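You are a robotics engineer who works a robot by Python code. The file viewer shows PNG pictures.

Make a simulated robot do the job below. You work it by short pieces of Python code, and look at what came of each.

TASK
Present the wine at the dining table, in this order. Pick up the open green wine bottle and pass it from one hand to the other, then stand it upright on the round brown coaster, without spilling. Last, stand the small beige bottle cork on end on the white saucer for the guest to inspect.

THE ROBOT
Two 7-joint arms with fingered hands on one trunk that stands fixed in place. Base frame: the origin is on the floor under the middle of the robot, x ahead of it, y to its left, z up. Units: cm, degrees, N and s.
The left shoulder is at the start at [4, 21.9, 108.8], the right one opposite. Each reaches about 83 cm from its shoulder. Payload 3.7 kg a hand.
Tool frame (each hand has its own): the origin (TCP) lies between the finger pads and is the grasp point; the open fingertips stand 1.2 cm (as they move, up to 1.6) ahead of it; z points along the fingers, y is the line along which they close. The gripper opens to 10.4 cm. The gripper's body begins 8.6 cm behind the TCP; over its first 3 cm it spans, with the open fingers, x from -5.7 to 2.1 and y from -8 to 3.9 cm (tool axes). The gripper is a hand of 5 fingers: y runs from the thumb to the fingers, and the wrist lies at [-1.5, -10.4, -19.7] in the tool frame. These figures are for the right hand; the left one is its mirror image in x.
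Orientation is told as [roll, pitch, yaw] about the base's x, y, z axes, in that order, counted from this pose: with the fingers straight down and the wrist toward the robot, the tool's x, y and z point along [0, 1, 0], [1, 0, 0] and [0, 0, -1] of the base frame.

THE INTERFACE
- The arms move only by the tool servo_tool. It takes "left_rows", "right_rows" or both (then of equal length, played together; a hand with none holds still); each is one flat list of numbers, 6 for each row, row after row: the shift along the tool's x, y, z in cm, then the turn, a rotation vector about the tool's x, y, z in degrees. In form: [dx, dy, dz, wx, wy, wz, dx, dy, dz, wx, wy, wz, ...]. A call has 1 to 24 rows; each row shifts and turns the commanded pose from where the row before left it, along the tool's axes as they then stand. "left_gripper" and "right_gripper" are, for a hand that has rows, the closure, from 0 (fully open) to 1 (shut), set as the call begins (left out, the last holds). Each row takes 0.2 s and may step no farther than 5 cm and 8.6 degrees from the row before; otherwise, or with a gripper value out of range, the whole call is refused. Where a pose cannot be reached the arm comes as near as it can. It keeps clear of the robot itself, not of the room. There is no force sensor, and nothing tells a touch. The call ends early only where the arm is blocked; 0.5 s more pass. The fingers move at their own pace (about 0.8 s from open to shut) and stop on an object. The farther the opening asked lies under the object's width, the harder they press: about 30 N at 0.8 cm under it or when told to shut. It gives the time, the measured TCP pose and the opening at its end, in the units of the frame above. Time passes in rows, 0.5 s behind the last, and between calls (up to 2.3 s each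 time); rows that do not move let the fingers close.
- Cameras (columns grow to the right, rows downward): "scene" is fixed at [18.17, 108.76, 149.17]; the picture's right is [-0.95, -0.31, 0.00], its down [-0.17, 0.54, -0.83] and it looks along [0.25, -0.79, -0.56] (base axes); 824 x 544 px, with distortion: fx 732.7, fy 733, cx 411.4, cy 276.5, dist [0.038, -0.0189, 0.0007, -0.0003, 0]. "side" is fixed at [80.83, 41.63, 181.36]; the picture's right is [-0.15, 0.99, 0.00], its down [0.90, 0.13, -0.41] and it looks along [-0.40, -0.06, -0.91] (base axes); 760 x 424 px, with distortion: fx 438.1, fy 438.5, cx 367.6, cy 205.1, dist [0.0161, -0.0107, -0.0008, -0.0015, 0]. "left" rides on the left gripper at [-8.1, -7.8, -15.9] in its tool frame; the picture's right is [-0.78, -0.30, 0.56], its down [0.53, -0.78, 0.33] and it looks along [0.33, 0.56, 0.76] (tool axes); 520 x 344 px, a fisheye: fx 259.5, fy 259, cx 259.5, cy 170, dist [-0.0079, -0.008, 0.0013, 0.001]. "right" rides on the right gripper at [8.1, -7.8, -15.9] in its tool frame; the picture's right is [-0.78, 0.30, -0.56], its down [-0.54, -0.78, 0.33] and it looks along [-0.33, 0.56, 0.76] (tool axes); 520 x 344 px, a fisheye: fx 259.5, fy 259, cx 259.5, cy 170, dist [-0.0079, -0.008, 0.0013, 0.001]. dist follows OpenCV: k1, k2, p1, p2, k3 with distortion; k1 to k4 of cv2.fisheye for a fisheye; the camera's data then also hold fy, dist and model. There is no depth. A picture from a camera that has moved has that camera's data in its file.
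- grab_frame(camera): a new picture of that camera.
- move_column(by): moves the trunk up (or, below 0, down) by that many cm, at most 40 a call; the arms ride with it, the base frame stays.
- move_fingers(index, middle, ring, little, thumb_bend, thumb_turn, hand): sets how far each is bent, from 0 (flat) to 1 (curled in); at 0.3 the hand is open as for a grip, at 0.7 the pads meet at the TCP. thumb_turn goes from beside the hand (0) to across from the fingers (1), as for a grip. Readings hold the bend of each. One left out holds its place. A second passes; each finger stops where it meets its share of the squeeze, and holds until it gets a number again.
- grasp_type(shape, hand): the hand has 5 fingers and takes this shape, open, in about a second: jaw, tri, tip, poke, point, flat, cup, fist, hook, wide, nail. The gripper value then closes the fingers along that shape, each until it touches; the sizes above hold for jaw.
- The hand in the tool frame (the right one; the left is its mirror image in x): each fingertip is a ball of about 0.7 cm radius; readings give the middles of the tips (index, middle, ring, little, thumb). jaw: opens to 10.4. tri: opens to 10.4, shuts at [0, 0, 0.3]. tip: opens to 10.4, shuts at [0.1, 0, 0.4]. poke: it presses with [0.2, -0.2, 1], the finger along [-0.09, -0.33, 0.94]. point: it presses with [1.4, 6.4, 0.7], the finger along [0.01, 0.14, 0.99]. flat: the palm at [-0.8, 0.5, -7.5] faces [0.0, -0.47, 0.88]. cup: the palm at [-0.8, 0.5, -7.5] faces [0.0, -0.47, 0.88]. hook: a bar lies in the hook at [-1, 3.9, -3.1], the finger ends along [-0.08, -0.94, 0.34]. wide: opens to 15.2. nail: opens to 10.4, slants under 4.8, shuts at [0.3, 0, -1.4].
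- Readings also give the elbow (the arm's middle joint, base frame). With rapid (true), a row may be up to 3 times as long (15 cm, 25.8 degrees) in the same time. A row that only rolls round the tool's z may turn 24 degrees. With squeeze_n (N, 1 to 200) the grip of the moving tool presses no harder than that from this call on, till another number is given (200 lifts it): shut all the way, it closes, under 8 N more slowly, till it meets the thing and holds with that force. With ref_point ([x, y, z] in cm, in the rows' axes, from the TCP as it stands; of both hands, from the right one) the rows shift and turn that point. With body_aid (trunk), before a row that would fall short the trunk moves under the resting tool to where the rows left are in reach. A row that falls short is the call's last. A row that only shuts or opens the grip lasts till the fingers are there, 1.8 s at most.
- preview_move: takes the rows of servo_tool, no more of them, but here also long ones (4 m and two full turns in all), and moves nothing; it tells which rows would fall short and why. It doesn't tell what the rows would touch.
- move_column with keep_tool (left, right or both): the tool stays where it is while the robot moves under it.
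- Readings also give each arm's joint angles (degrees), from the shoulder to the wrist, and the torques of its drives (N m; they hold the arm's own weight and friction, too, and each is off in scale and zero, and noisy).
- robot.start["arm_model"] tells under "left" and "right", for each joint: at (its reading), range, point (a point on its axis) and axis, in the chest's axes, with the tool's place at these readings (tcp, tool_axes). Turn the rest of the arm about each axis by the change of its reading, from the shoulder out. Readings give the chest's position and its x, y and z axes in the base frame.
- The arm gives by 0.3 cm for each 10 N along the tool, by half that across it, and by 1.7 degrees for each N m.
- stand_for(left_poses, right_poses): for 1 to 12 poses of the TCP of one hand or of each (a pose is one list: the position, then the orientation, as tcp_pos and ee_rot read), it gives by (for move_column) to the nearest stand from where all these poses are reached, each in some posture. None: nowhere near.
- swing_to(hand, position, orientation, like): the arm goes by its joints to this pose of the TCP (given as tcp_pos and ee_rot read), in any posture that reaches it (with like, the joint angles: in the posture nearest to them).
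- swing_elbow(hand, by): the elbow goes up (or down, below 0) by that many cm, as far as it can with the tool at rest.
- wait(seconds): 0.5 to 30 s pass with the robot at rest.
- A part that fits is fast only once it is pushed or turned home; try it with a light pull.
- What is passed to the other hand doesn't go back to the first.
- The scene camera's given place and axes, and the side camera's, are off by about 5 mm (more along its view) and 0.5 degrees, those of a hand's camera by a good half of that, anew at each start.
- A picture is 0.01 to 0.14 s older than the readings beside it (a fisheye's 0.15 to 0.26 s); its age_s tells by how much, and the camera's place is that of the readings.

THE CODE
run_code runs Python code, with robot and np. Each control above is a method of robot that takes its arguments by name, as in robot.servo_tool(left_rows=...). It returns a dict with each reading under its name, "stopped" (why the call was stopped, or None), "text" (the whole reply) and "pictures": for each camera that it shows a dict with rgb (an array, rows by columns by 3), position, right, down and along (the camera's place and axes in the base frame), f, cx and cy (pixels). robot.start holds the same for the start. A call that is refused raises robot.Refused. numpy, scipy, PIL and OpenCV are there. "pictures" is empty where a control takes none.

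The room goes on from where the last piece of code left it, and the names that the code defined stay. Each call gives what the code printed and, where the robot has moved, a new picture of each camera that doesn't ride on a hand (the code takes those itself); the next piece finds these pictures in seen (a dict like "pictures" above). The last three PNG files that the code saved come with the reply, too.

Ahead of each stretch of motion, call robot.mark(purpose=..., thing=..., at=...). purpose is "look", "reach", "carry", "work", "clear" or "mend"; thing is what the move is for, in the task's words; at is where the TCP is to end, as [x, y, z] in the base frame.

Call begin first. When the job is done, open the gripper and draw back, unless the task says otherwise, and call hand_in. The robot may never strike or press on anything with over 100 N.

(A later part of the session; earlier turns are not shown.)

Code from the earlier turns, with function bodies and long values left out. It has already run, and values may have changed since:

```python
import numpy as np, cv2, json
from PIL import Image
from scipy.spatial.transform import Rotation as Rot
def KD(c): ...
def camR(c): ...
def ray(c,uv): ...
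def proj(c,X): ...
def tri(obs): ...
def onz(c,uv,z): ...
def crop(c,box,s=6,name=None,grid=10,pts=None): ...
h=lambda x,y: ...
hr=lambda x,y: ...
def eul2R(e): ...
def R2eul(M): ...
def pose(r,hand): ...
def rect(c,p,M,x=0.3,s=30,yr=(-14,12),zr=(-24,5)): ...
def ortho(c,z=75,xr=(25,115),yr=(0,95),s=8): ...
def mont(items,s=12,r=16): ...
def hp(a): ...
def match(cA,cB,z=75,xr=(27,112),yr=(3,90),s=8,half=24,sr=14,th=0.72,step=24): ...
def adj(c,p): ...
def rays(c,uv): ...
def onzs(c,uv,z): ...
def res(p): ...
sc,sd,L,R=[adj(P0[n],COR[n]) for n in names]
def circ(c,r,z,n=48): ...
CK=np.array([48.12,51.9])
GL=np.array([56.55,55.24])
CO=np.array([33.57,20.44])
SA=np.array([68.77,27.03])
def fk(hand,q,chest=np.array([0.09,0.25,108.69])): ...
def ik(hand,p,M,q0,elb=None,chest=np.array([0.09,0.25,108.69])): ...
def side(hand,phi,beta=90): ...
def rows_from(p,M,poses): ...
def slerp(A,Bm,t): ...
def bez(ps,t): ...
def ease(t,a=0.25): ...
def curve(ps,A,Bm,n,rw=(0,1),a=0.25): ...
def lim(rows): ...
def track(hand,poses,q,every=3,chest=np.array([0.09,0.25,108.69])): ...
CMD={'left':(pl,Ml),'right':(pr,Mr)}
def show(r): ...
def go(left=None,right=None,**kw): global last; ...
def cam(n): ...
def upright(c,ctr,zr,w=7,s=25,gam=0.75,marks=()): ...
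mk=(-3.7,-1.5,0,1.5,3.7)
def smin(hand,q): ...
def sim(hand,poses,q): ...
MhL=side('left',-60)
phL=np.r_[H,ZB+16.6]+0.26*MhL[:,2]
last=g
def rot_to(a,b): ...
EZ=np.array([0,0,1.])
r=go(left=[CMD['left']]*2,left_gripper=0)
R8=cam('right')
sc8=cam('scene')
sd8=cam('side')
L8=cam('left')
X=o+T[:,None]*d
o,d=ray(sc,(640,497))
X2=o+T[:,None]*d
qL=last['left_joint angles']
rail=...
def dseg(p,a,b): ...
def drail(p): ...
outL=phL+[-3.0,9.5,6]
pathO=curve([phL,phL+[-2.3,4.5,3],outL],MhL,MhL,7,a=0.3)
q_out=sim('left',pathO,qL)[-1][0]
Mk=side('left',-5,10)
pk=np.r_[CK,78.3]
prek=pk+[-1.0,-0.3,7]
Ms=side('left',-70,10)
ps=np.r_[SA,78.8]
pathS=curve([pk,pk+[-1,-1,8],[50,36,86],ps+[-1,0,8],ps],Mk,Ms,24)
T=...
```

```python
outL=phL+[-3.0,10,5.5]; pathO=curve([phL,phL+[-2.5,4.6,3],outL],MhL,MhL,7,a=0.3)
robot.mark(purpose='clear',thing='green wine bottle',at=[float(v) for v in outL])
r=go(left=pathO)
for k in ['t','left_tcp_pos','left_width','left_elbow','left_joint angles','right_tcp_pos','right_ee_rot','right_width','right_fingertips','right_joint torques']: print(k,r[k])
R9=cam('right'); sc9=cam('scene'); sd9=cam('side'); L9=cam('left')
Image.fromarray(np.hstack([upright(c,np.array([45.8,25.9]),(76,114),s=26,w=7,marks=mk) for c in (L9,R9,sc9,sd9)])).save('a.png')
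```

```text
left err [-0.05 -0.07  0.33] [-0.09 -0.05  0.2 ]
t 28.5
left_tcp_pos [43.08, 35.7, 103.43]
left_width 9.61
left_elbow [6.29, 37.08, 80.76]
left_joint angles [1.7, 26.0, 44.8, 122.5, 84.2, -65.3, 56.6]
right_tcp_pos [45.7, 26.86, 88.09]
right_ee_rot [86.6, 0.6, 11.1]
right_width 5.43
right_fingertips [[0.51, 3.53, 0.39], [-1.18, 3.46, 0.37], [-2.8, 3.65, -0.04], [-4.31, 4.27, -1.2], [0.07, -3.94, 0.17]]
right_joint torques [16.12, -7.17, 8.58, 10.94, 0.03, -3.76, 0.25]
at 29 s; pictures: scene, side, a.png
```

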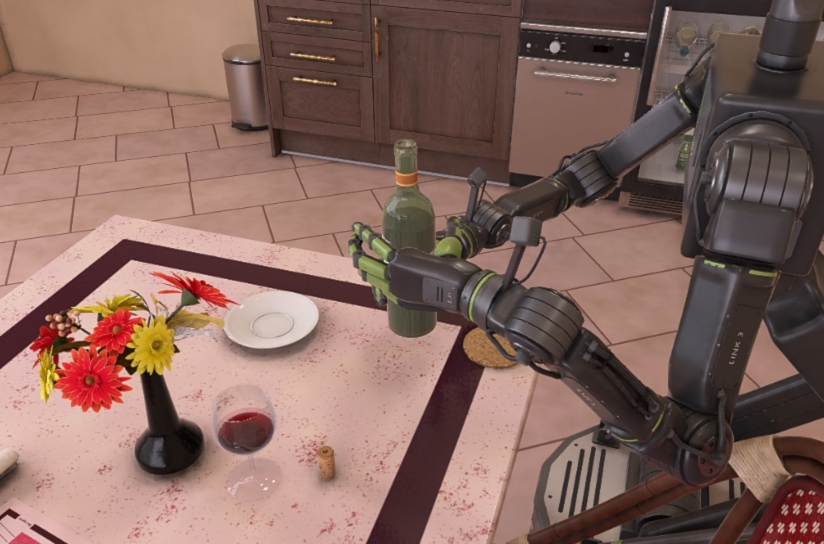

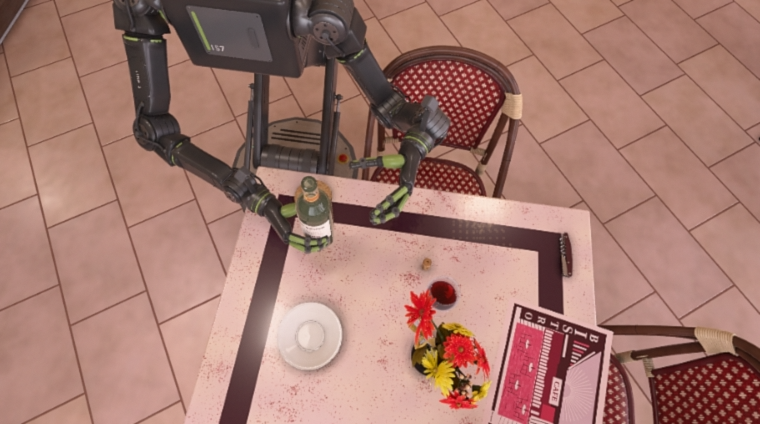

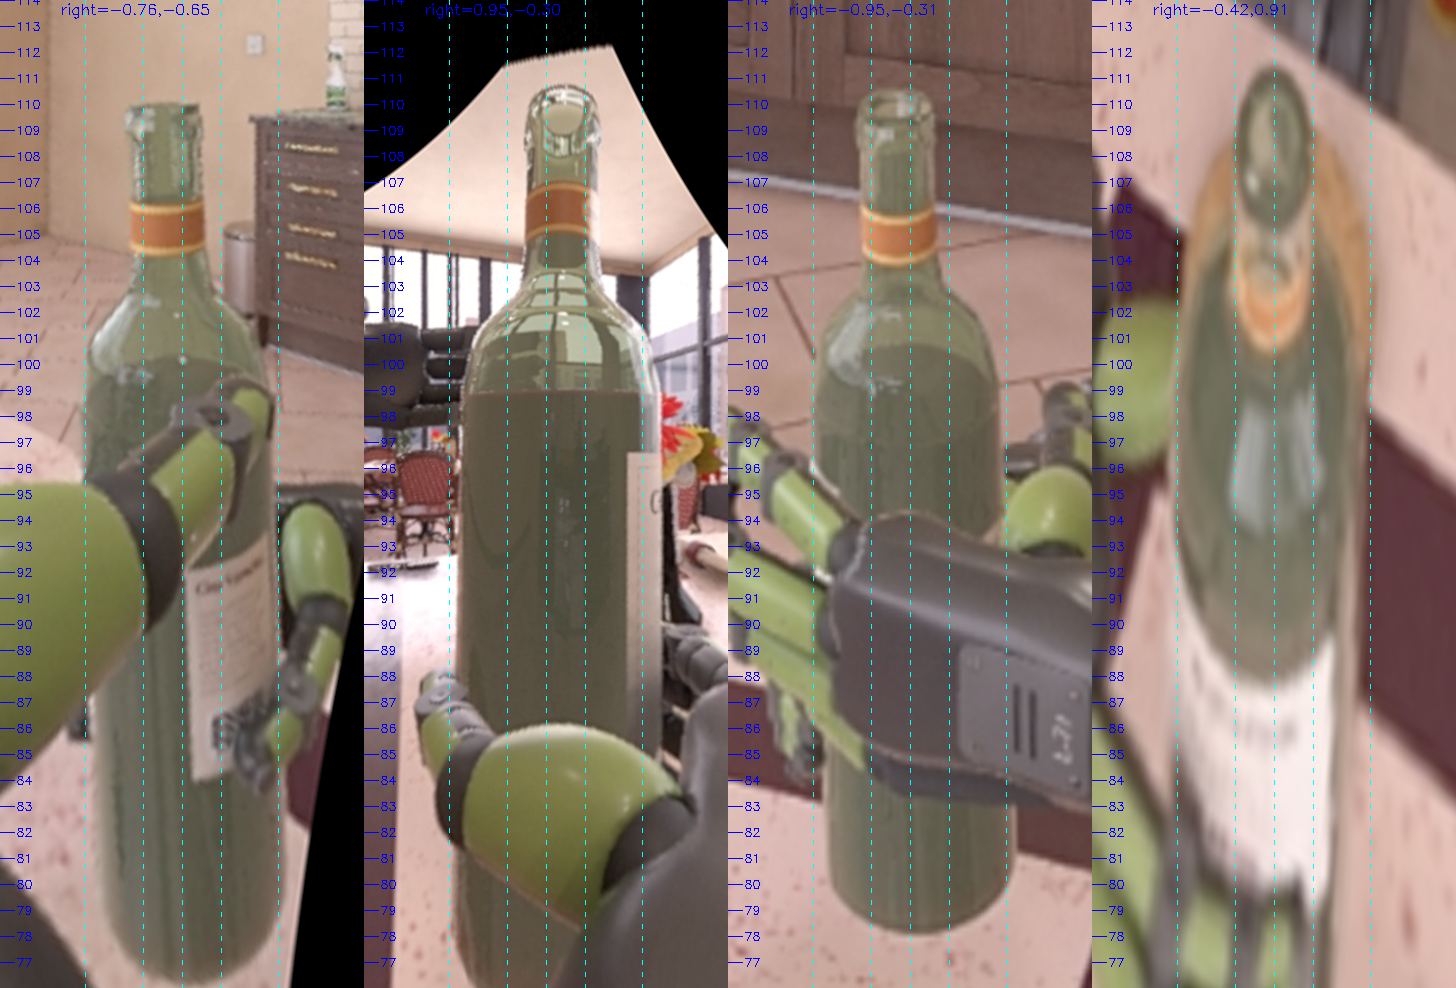

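```python
pR,MR=pose(last,'right')
bot=np.array([45.65,25.03,80.05]); ax=np.array([0.0275,0.036,1]); ax/=np.linalg.norm(ax)
botT=MR.T@(bot-pR); axT=MR.T@ax; print(botT,axT)
offR=pR-CMD['right'][0]; print('sag',offR)
McR=Rot.from_euler('z',2,degrees=True).as_matrix()@rot_to(ax,EZ)@CMD['right'][1]
pcR=np.r_[CO,75.45]-McR@botT-offR*[0,0,1]
ab=pcR+[0,0,1.2]
pathP=curve([CMD['right'][0],np.r_[(CMD['right'][0][:2]+2*ab[:2])/3,88.5],ab+[0,0,2.5],ab],CMD['right'][1],McR,12,a=0.35,rw=(0,0.8))
rr=rows_from(*CMD['right'],pathP); print(lim(rr),pcR)
pv=robot.preview_move(right_rows=rr+[-1.5,0,0,0,0,0])['text']; print(pv); assert pv.startswith('every row')
robot.mark(purpose='carry',thing='green wine bottle onto the round brown coaster',at=[float(v) for v in pcR])
r=go(right=pathP)
for k in ['t','right_tcp_pos','right_ee_rot','right_width','right_fingertips','right_joint angles','right_joint torques','right_elbow']: print(k,r[k])
p,M=pose(r,'right'); print('bottom',p+M@botT,M@axT)
R10=cam('right'); sc10=cam('scene'); sd10=cam('side'); L10=cam('left')
Image.fromarray(np.hstack([upright(c,CO,(70,108),s=26,w=7,marks=mk) for c in (L10,R10,sc10,sd10)])).save('a.png')
```

```text
[-8.13553337 -0.31716468 -1.30594919] [ 0.99929586  0.02341868 -0.0293148 ]
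sag [ 0.02165823 -0.07176775 -0.25505377]
(12, np.float64(1.87), np.float64(0.52)) [33.3358192  21.98439243 83.80153519]
every row is in reach
right fingertips at the last pose, as now bent (base frame): [[36.7, 23.0, 84.0], [36.7, 23.0, 82.3], [37.0, 22.6, 80.7], [37.9, 21.5, 79.3], [29.5, 21.1, 83.4]]
right err [-0.06 -0.27 -0.21] [ 0.27  0.07 -0.06]
t 33.6
right_tcp_pos [33.28, 21.71, 84.79]
right_ee_rot [88.5, -1.4, 12.9]
right_width 5.42
right_fingertips [[0.51, 3.53, 0.39], [-1.18, 3.46, 0.37], [-2.8, 3.65, -0.04], [-4.31, 4.27, -1.2], [0.07, -3.94, 0.17]]
right_joint angles [16.2, 9.7, -60.0, 104.3, -150.5, 14.0, -101.9]
right_joint torques [10.81, -7.29, 4.16, 12.44, 0.36, -3.9, 0.23]
right_elbow [14.06, -25.56, 78.89]
bottom [33.50280154 20.20324671 76.68610871] [-2.85688193e-04 -3.29313330e-03  9.99994537e-01]
at 34 s; pictures: scene, side, a.png
```

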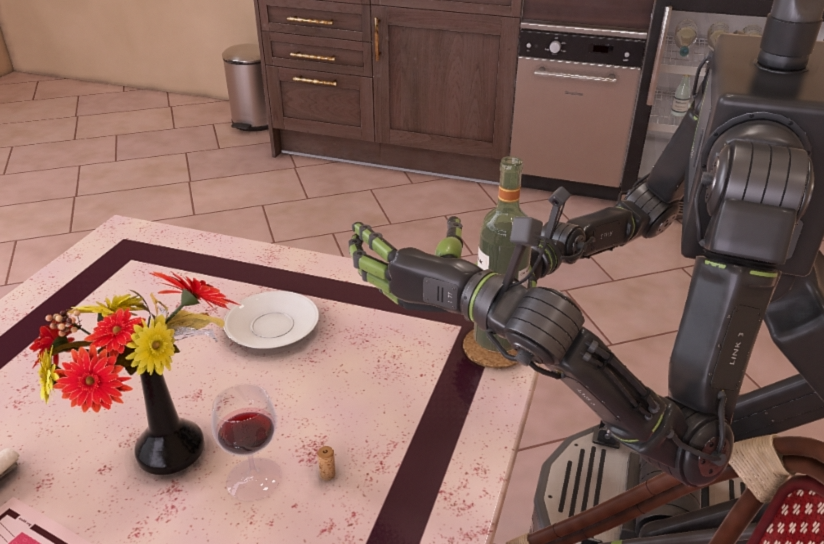

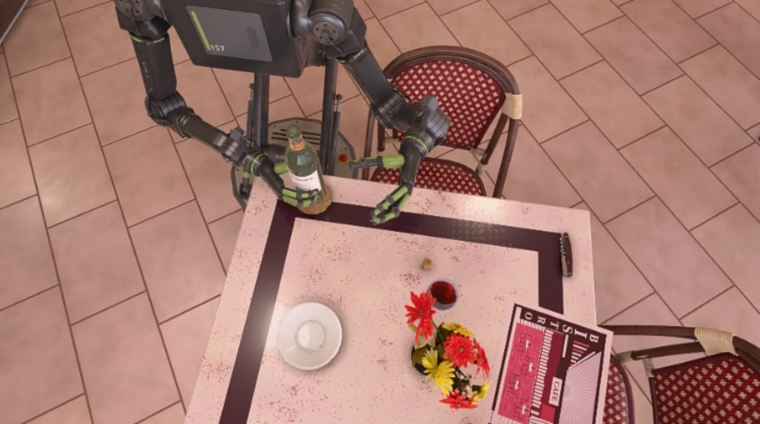

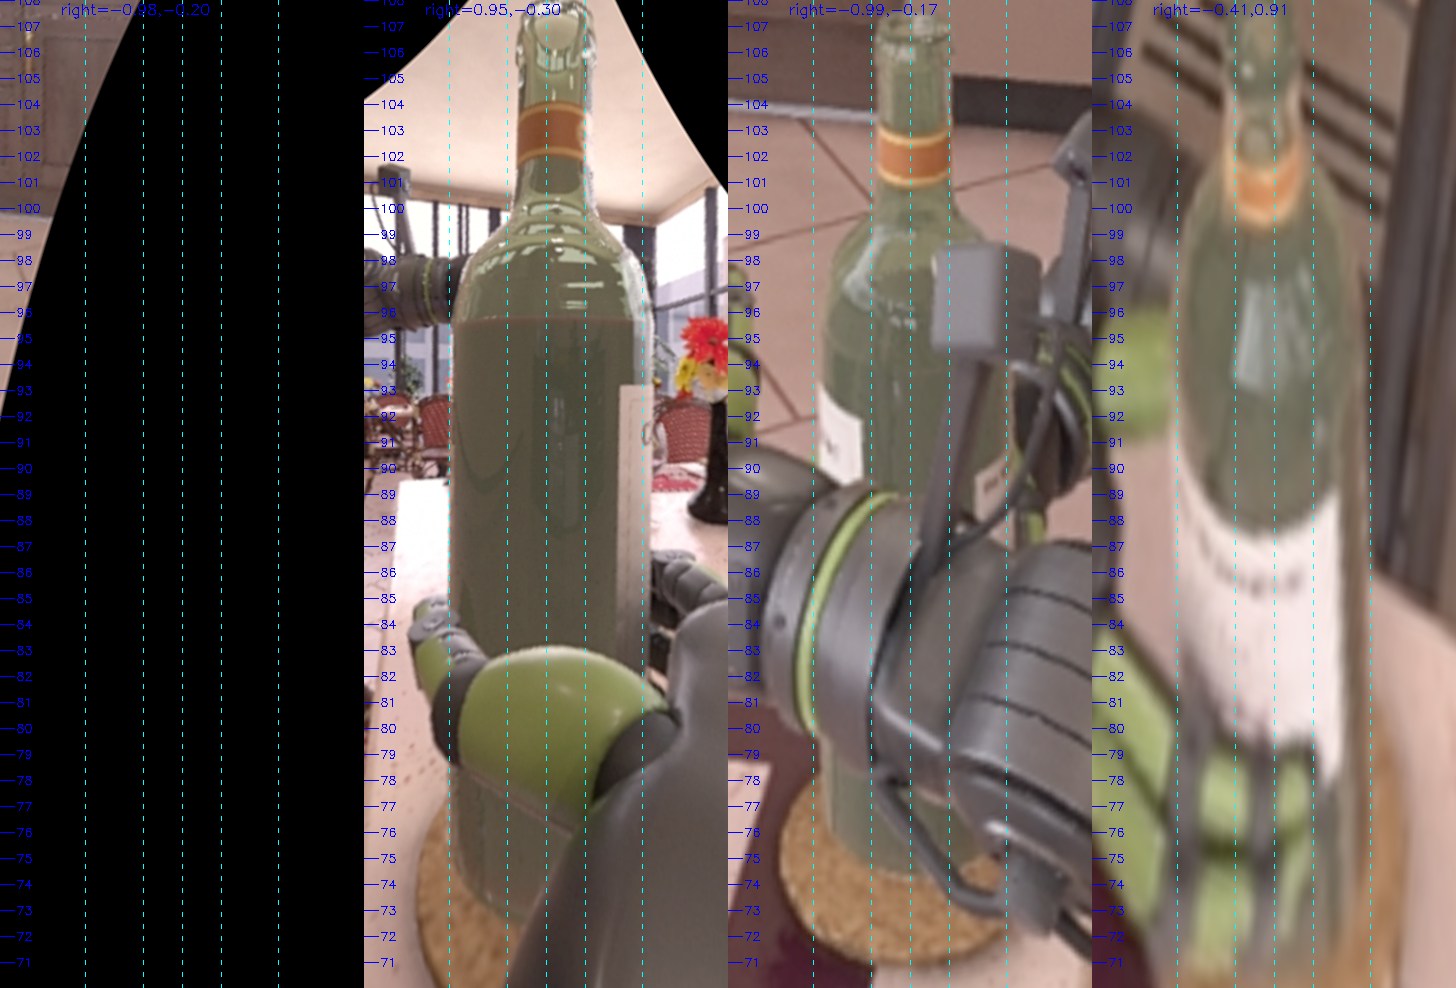

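```python
p0=CMD['right'][0]; p1=p0+[0.05,0.35,-1.45]
r=go(right=curve([p0,p0+[0.05,0.35,-0.5],p1],McR,McR,5,a=0.3))
for k in ['t','right_tcp_pos','right_ee_rot','right_width','right_fingertips','right_joint torques']: print(k,r[k])
p,M=pose(r,'right'); print('bottom',p+M@botT,M@axT)
R11=cam('right'); sc11=cam('scene'); sd11=cam('side')
Image.fromarray(np.hstack([upright(c,CO,(70,108),s=26,w=7,marks=mk) for c in (R11,sc11,sd11)])).save('a.png')
```

```text
right err [-0.1  -0.24  0.11] [ 0.04 -0.29 -0.27]
t 37.7
right_tcp_pos [33.29, 22.09, 83.66]
right_ee_rot [88.2, -1.7, 12.7]
right_width 5.43
right_fingertips [[0.62, 3.56, 0.35], [-1.01, 3.57, 0.33], [-2.8, 3.65, -0.04], [-4.22, 4.2, -1.23], [0.13, -3.93, 0.21]]
right_joint torques [8.83, -4.13, 3.99, 9.24, 0.16, -2.43, 0.18]
bottom [33.55802023 20.55040836 75.56365374] [-6.55587878e-03  6.63248024e-04  9.99978290e-01]
at 38 s; pictures: scene, side, a.png
```

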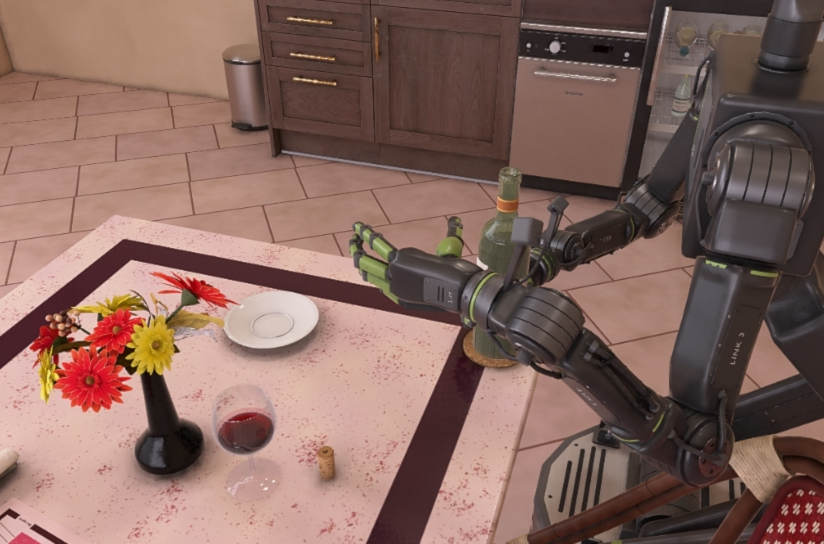

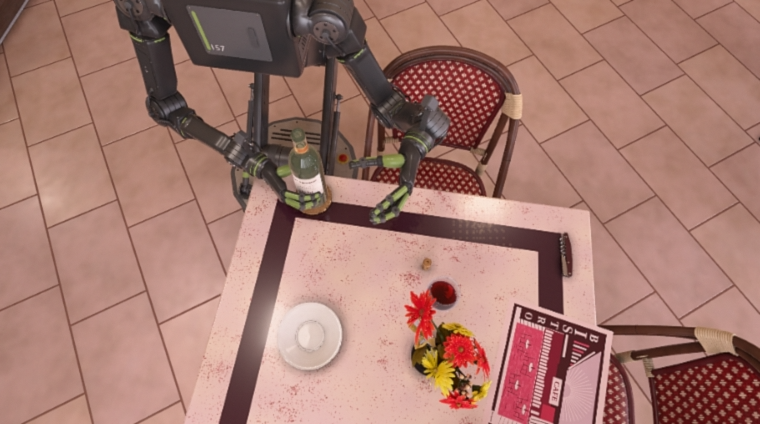

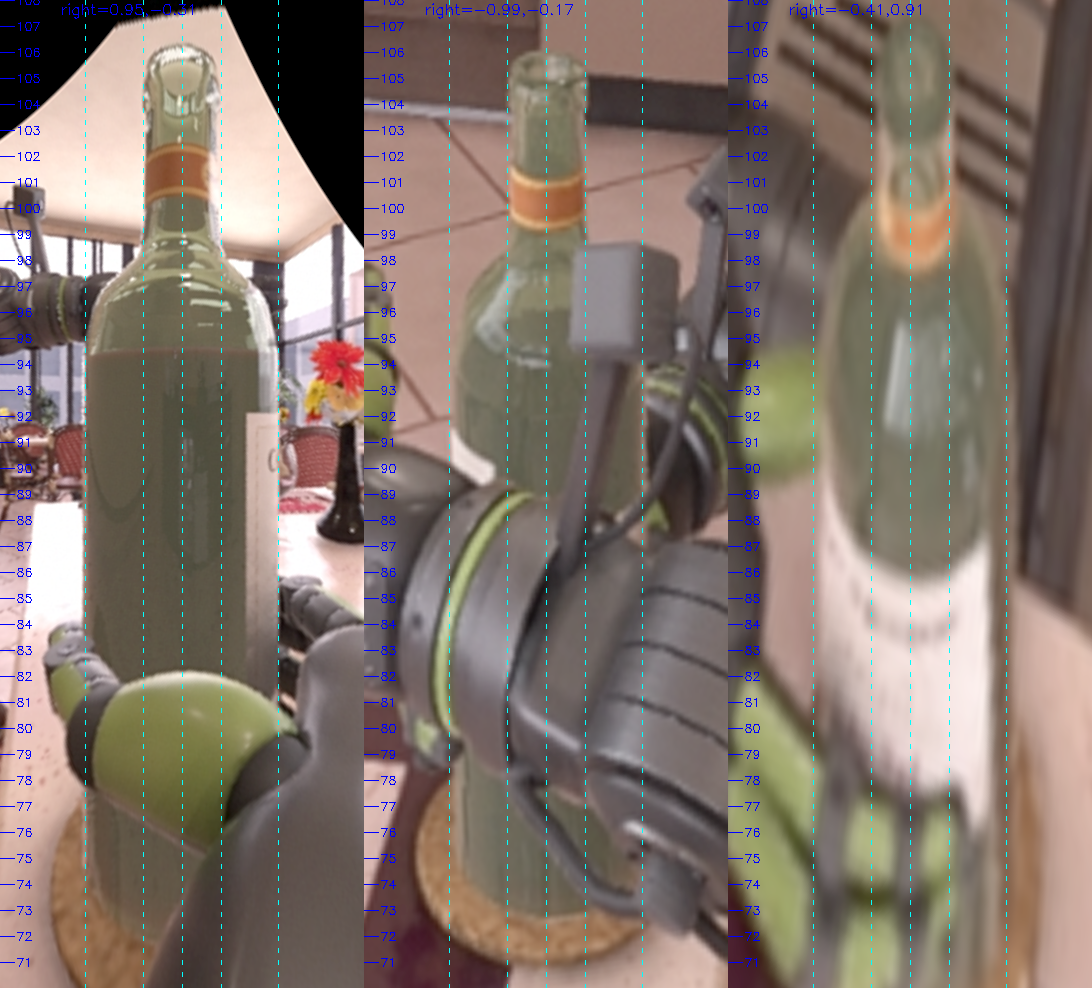

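```python
p0=CMD['right'][0]; zb=McR[:,2]*[1,1,0]; outR=p0-15*zb+[0,0,4]
robot.mark(purpose='clear',thing='green wine bottle',at=[float(v) for v in outR])
r=go(right=[CMD['right']],right_gripper=0)
print(r['t'],r['right_width'],r['right_fingertips'],r['right_joint torques'])
if r['right_width']>9.2 and min(abs(t[1]) for t in r['right_fingertips'])>5.1:
    pathX=curve([p0,p0-7*zb+[0,0,0.6],outR],McR,McR,9,a=0.35)
    r=go(right=pathX)
print(r['text'])
R12=cam('right'); sc12=cam('scene'); sd12=cam('side')
Image.fromarray(np.hstack([upright(c,CO,(70,108),s=26,w=7,marks=mk) for c in (R12,sc12,sd12)])).save('a.png')
```

```text
right err [-0.07 -0.23  0.14] [-0.02  0.   -0.17]
43.6 9.65 [[0.6, 5.79, 0.39], [-1.09, 5.87, 0.49], [-2.77, 6.01, 0.09], [-4.26, 5.6, -1.79], [-0.01, -5.97, 0.14]] [7.6, -3.58, 2.85, 7.06, -0.18, -1.33, -0.07]
right err [ 0.07 -0.06  0.05] [-0.1  -0.12 -0.07]
t: 45.8
left_tcp_pos: [42.92, 35.7, 103.53]
left_ee_rot: [-90.1, -0.1, 30.2]
left_width: 9.61
left_shape: jaw
left_bend: [0.31, 0.3, 0.3, 0.31, 0.35, 0.97]
left_fingertips: [[-0.63, 5.81, 0.35], [1.07, 5.96, 0.45], [2.83, 6.02, -0.05], [4.35, 5.58, -1.85], [0.09, -5.89, 0.07]]
left_joint angles: [1.8, 26.0, 44.8, 122.2, 84.3, -65.3, 56.5]
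left_joint torques: [4.94, 9.12, 1.86, 4.15, 0.55, 0.92, 0.07]
left_elbow: [6.29, 37.08, 80.76]
right_tcp_pos: [36.81, 7.66, 87.6]
right_ee_rot: [88.1, -1.5, 12.9]
right_width: 9.65
right_shape: jaw
right_bend: [0.3, 0.3, 0.3, 0.31, 0.35, 0.97]
right_fingertips: [[0.6, 5.79, 0.39], [-1.09, 5.87, 0.49], [-2.77, 6.01, 0.09], [-4.34, 5.61, -1.79], [-0.01, -5.97, 0.14]]
right_joint angles: [29.5, 38.2, -64.7, 115.7, -131.9, 3.3, -97.8]
right_joint torques: [8.2, 2.5, 4.75, 6.07, -0.16, -1.51, -0.05]
right_elbow: [17.49, -39.98, 86.64]
right joints allow a turn about the tool's z of: [360.0, -130.0]
trunk travel left (down, up): [-32.5, 14.6]
chest position: [0.02, 0.11, 108.7]
chest axes: [[1.0, 0.0, -0.0004], [0.0, 1.0, -0.0008], [0.0004, 0.0008, 1.0]]
at 46 s; pictures: scene, side, a.png
```

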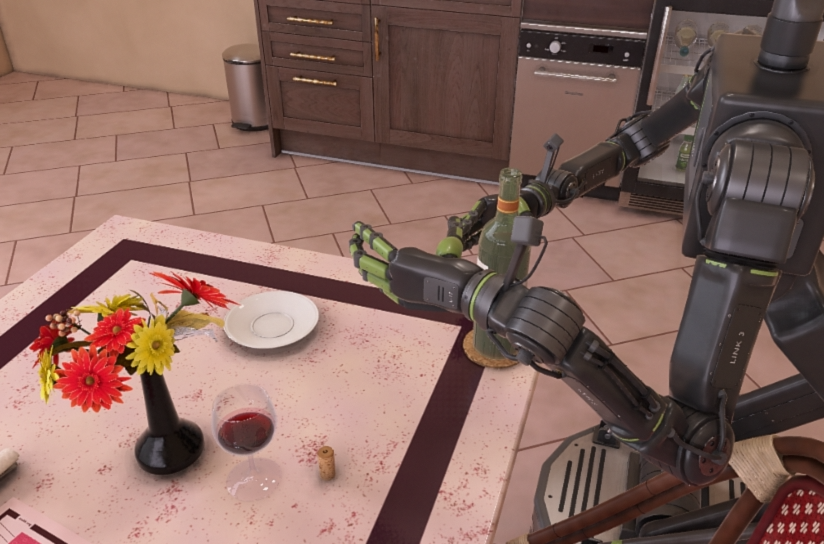

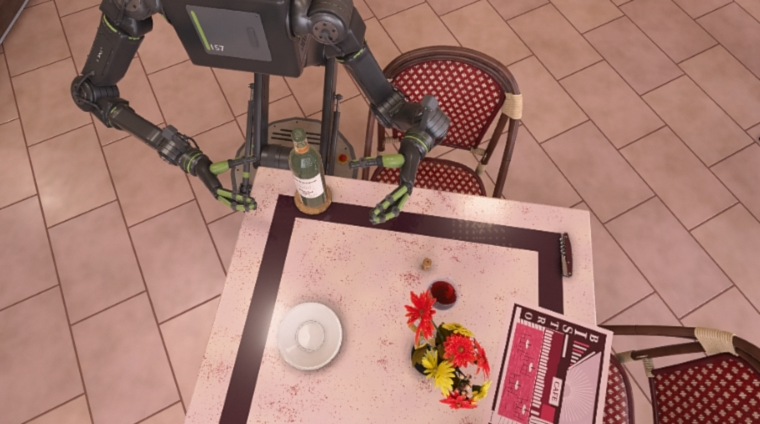

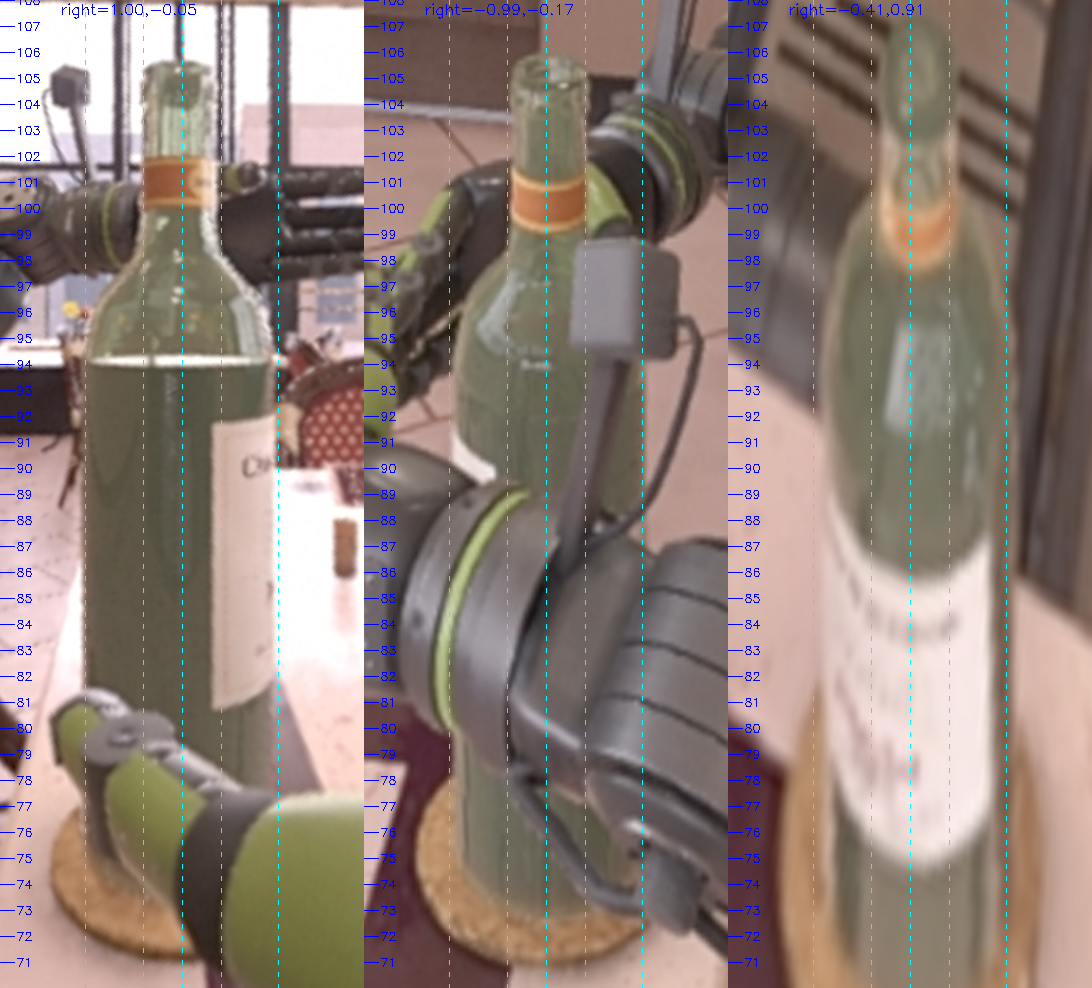

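```python
def handpts(open_=5.9):
    P=[]
    for x in (-0.8,1.1,2.8,4.6):
        for y,z in [(open_,0.3),(open_*0.6+2.3,-2),(open_*0.35+3.2,-4.5),(3,-8)]: P.append([x,y,z,1.0])
    for y,z,rr in [(-open_,0.2,.9),(-open_*.6-1.8,-2.5,1),(-3,-7,2)]: P.append([0,y,z,rr])
    for x in (-0.8,1.5,4):
        for y,z in [(1.5,-8.8),(-1.5,-10.5),(-4,-12)]: P.append([x,y,z,1.8])
    P+=[[1.5,-6.5,-14.5,4.5],[1.5,-10.4,-19.7,5.5],[-8.1,-7.8,-16.5,2.5]]
    return np.array(P)
def dcyl(X,c,r,z0,z1):
    dr=np.linalg.norm(X[:,:2]-c,axis=1)-r; dz=np.maximum(z0-X[:,2],X[:,2]-z1)
    return np.hypot(np.maximum(dr,0),np.maximum(dz,0))+np.minimum(np.maximum(dr,dz),0)
def clear(poses,q,open_):
    Hp=handpts(open_); o_=sim('left',poses,q); out={}
    for (p,M),(qq,e,pts) in zip(poses,o_):
        X=Hp[:,:3]@M.T+p; rr=Hp[:,3]
        A=np.vstack([np.linspace(pts[1],pts[3],10),np.linspace(pts[3],pts[5],10)])
        X=np.vstack([X,A]); rr=np.r_[rr,np.full(20,5.5)]
        d={'glass':dcyl(X,GL,3.8,81,90.5)-rr,'foot':dcyl(X,GL,3.3,75,75.6)-rr,'flower':np.linalg.norm(X-[64.4,49.9,99.3],axis=1)-6-rr,'vase':dcyl(X,np.array([68.8,54]),4.7,75,100)-rr,
           'bottle':np.minimum(dcyl(X,CO,3.7,75,97),dcyl(X,CO,1.6,97,105.5))-rr,'chair':np.array([drail(pts[3])-6.5])}
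        for k,v in d.items(): out[k]=min(out.get(k,99),round(float(v.min()),1))
    return out,o_
qL=last['left_joint angles']
Mk=side('left',-5,10); pk=np.r_[CK,78.3]; prek=np.r_[CK,84.0]+[-0.6,-0.1,0]
pathK=curve([outL,outL+[1,5,-3],prek+[-1.5,-1,7],prek],MhL,Mk,17,a=0.25,rw=(0,0.9))
print(lim(rows_from(outL,MhL,pathK)))
c_,o_=clear(pathK,qL,3.0); print(c_,o_[-1][0].round(0),o_[-1][2][3].round(0))
print(robot.preview_move(left_rows=rows_from(outL,MhL,pathK+[(pk,Mk)]))['text'])
```

```text
(17, np.float64(2.03), np.float64(8.23))
{'glass': 3.1, 'foot': 8.5, 'flower': 5.7, 'vase': 12.7, 'bottle': 12.4, 'chair': 4.7} [  29.   55.  -14.   98.   21. -105.   91.] [15. 48. 94.]
every row is in reach
left fingertips at the last pose, as now bent (base frame): [[49.2, 57.5, 78.3], [47.6, 57.8, 77.9], [45.8, 58.0, 78.0], [44.0, 57.8, 79.5], [47.6, 45.9, 78.4]]
at 48 s; pictures: scene, side
```

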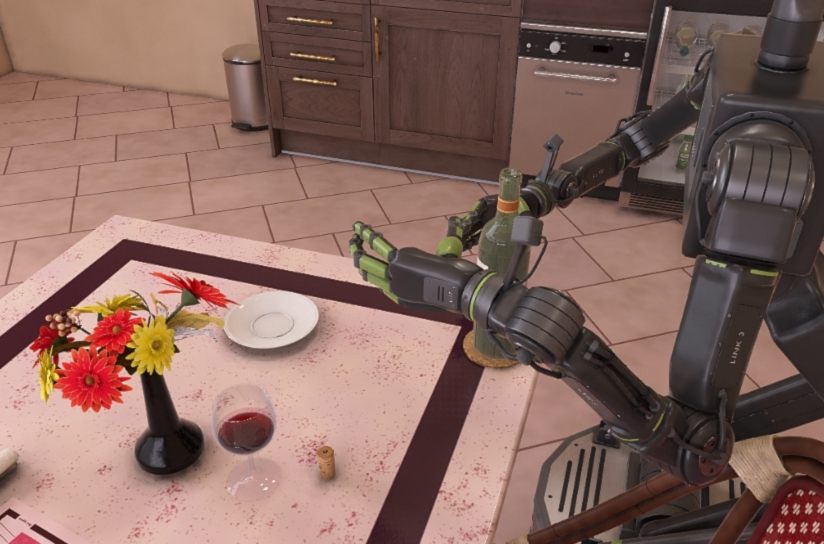

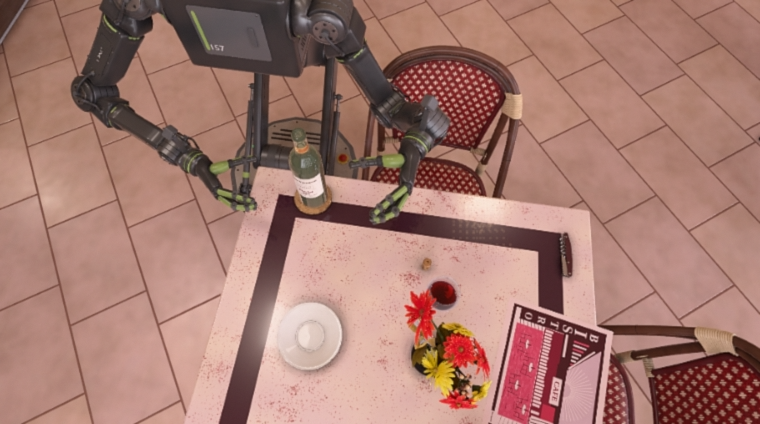

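```python
robot.mark(purpose='reach',thing='small beige bottle cork',at=[float(v) for v in pk])
g=robot.grasp_type(shape='tri',hand='left'); print(g['left_fingertips'],g['left_tcp_pos'])
r=go(left=pathK,left_gripper=0.58)
for k in ['t','left_tcp_pos','left_ee_rot','left_width','left_bend','left_fingertips','left_joint angles','left_elbow','chest position']: print(k,r[k])
L13=cam('left'); sc13=cam('scene'); sd13=cam('side')
p,M=pose(r,'left'); tl=np.array(r['left_fingertips'])@M.T+p
cm=np.vstack([circ(CK,1,75.05,20),circ(CK,1,79.45,20),tl])
crop(L13,(160,120,360,320),5,'a.png',pts=proj(L13,cm))
crop(sc13,(260,340,420,500),6,'b.png',pts=proj(sc13,cm))
```

```text
[[-0.75, 5.58, 0.4], [0.92, 5.88, 0.37], [2.5, -0.75, -4.98], [3.75, -0.91, -5.71], [0.09, -5.89, 0.07]] [42.92, 35.7, 103.54]
left err [-0.05 -0.16  0.38] [-0.19  0.12  0.1 ]
t 53.4
left_tcp_pos [47.47, 51.64, 84.38]
left_ee_rot [-9.9, 0.2, 85.1]
left_width 4.36
left_bend [0.53, 0.53, 0.95, 0.96, 0.53, 1.0]
left_fingertips [[-0.78, 2.91, 0.4], [0.93, 2.98, 0.43], [2.5, -0.62, -5.46], [3.55, -0.79, -6.22], [-0.05, -2.99, 0.31]]
left_joint angles [31.3, 58.7, -19.1, 98.8, 25.4, -104.6, 95.1]
left_elbow [14.39, 48.54, 95.1]
chest position [0.09, 0.15, 108.74]
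at 54 s; pictures: scene, side, a.png, b.png
```

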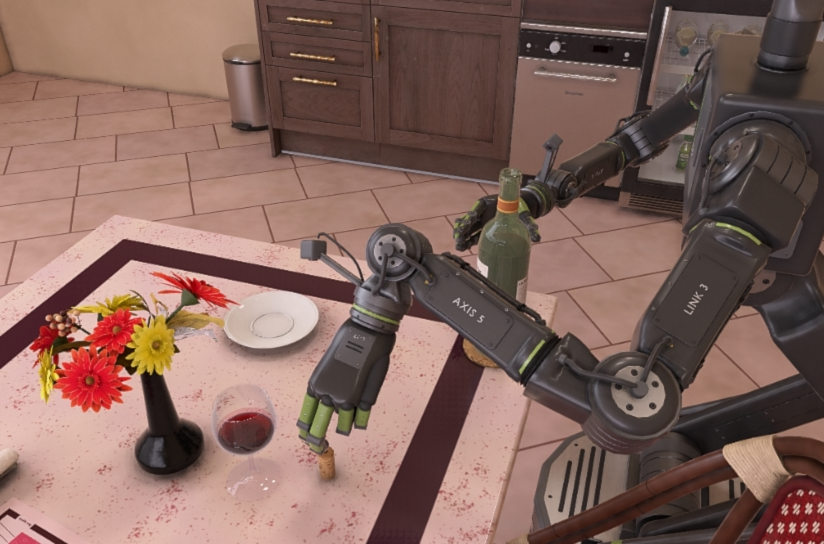

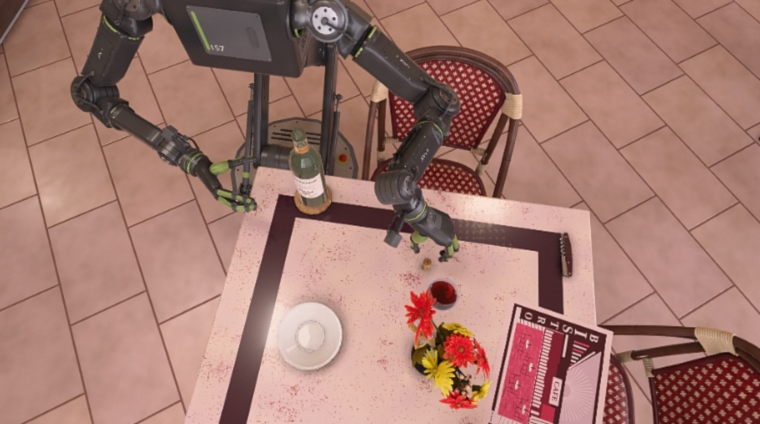

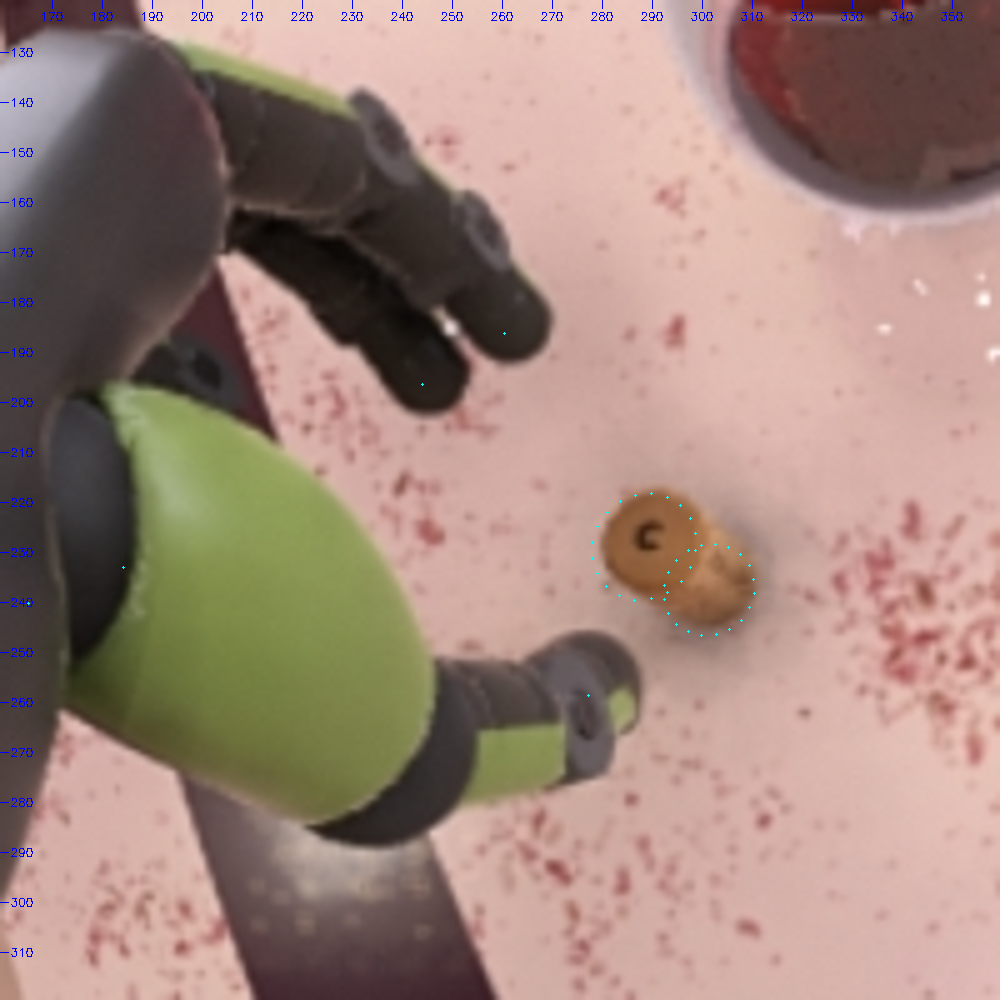

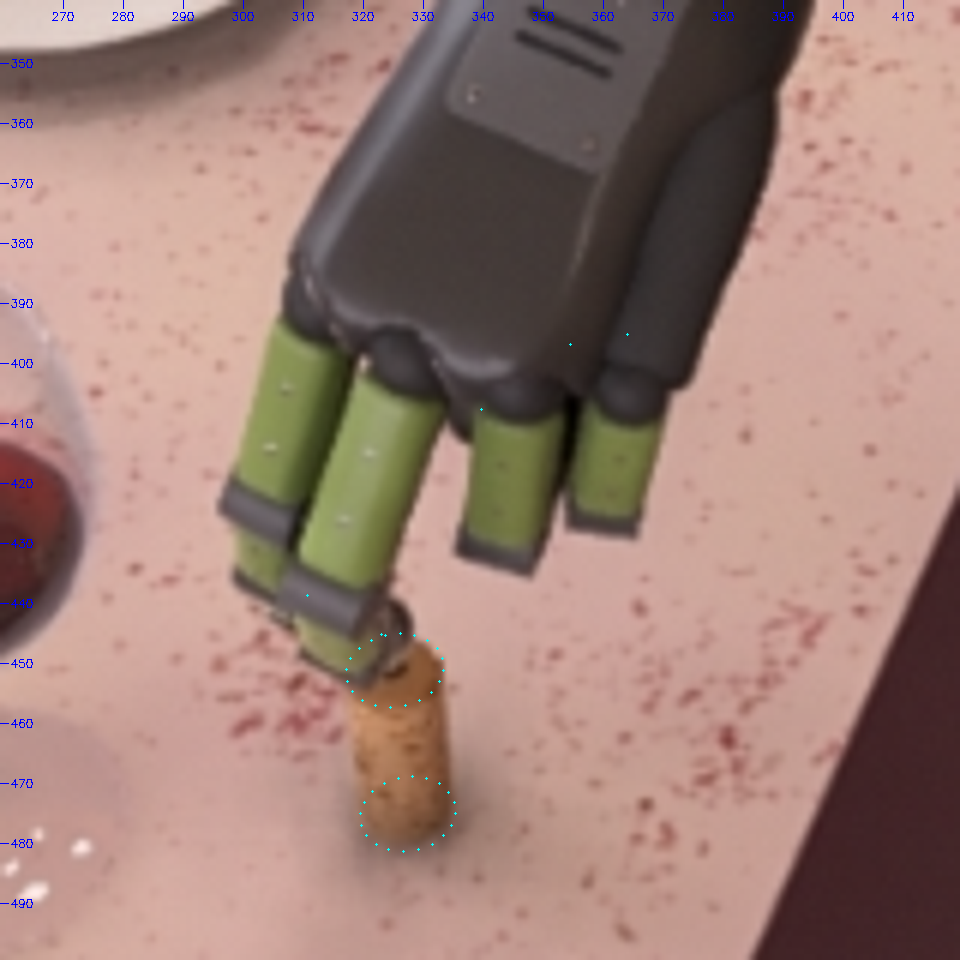

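```python
print(onz(L13,(290.2,228),79.45), tri([(L13,(290.2,228)),(sc,(324.9,450.9)),(sd,(427,261.2)),(L,(292.4,220.4))]))
CK2=np.array([48.17,51.88])
errL=p-prek
pk=np.r_[CK2,78.1]-Mk@np.array([0.03,0.1,0.38])-errL*[1,0.8,0.9]
robot.mark(purpose='reach',thing='small beige bottle cork',at=[float(v) for v in pk])
r=go(left=curve([prek,pk+[0,0,2.5],pk],Mk,Mk,6,a=0.35))
for k in ['t','left_tcp_pos','left_ee_rot','left_width','left_fingertips','left_elbow']: print(k,r[k])
L14=cam('left'); sc14=cam('scene'); sd14=cam('side')
p,M=pose(r,'left'); tl=np.array(r['left_fingertips'])@M.T+p; print(tl.round(2))
cm=np.vstack([circ(CK2,1,75.05,20),circ(CK2,1,79.45,20),tl])
crop(L14,(200,150,330,290),7,'a.png',pts=proj(L14,cm))
crop(sc14,(280,410,380,510),8,'b.png',pts=proj(sc14,cm))
```

```text
[48.31476596 51.86855506 79.45      ] (array([48.17, 51.89, 79.44]), [0.14, 0.03, 0.09, 0.08])
left err [-0.17  0.06  0.05] [-0.2   0.02  0.1 ]
t 55.1
left_tcp_pos [48.0, 51.97, 78.19]
left_ee_rot [-10.0, 0.2, 85.1]
left_width 4.36
left_fingertips [[-0.78, 2.91, 0.4], [0.93, 2.98, 0.43], [2.5, -0.62, -5.46], [3.55, -0.79, -6.22], [-0.05, -2.99, 0.31]]
left_elbow [13.71, 47.62, 93.03]
[[49.08 54.8  77.92]
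 [47.42 55.01 77.59]
 [44.55 51.66 83.14]
 [43.37 51.59 83.7 ]
 [47.85 48.98 77.9 ]]
at 55 s; pictures: scene, side, a.png, b.png
```

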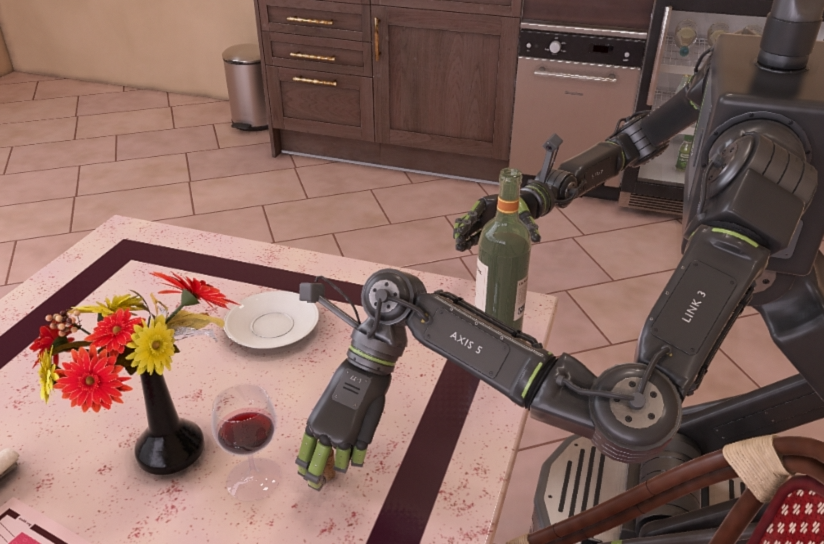

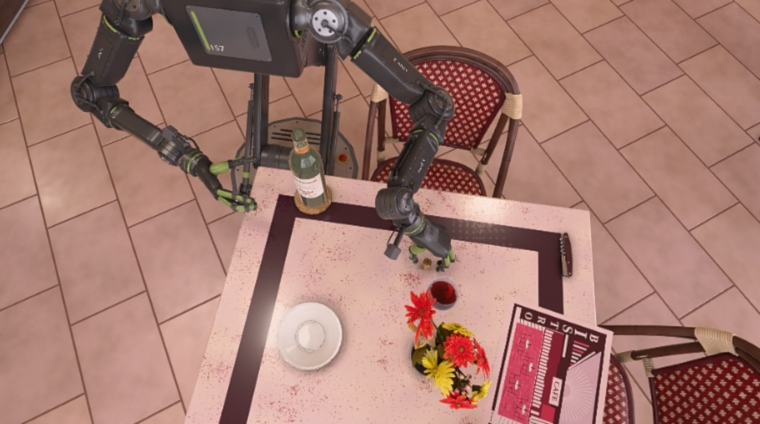

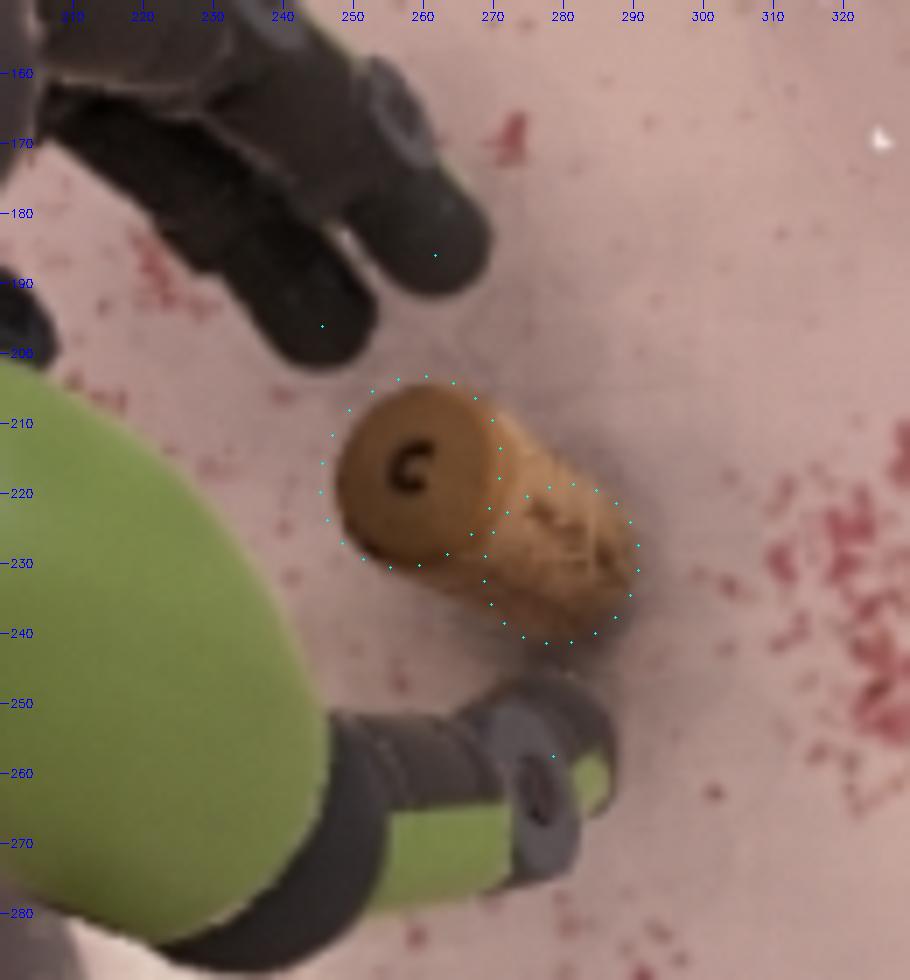

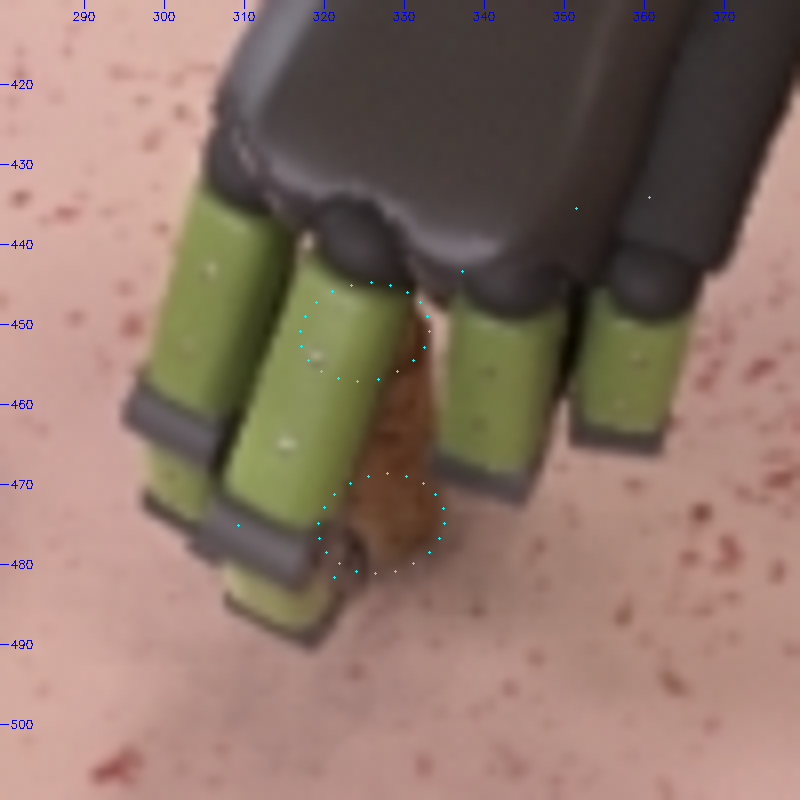

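```python
pk2=pk+[0.13,-0.12,0.1]
r=go(left=[(pk2,Mk)]*7,left_gripper=1,squeeze_n=5)
for k in ['t','left_tcp_pos','left_ee_rot','left_width','left_bend','left_fingertips','left_elbow']: print(k,r[k])
L15=cam('left'); sc15=cam('scene'); sd15=cam('side')
p,M=pose(r,'left'); tl=np.array(r['left_fingertips'])@M.T+p; print(tl.round(2))
cm=np.vstack([circ(CK2,0.97,75.05,20),circ(CK2,0.97,79.45,20),tl])
crop(L15,(200,150,330,290),7,'a.png',pts=proj(L15,cm))
crop(sc15,(280,410,380,510),8,'b.png',pts=proj(sc15,cm))
```

```text
left err [-0.05  0.09  0.05] [-0.2   0.02  0.1 ]
t 59.1
left_tcp_pos [48.25, 51.88, 78.29]
left_ee_rot [-10.0, 0.2, 85.1]
left_width 1.09
left_bend [0.66, 0.65, 0.97, 0.98, 0.65, 1.0]
left_fingertips [[-0.94, 1.21, 0.35], [0.9, 1.33, 0.34], [2.47, -0.69, -5.77], [3.64, -0.86, -6.57], [0.02, -1.58, 0.26]]
left_elbow [14.03, 47.78, 93.15]
[[49.34 53.   78.1 ]
 [47.54 53.27 77.79]
 [44.77 51.5  83.55]
 [43.47 51.45 84.13]
 [48.14 50.3  78.04]]
at 59 s; pictures: scene, side, a.png, b.png
```

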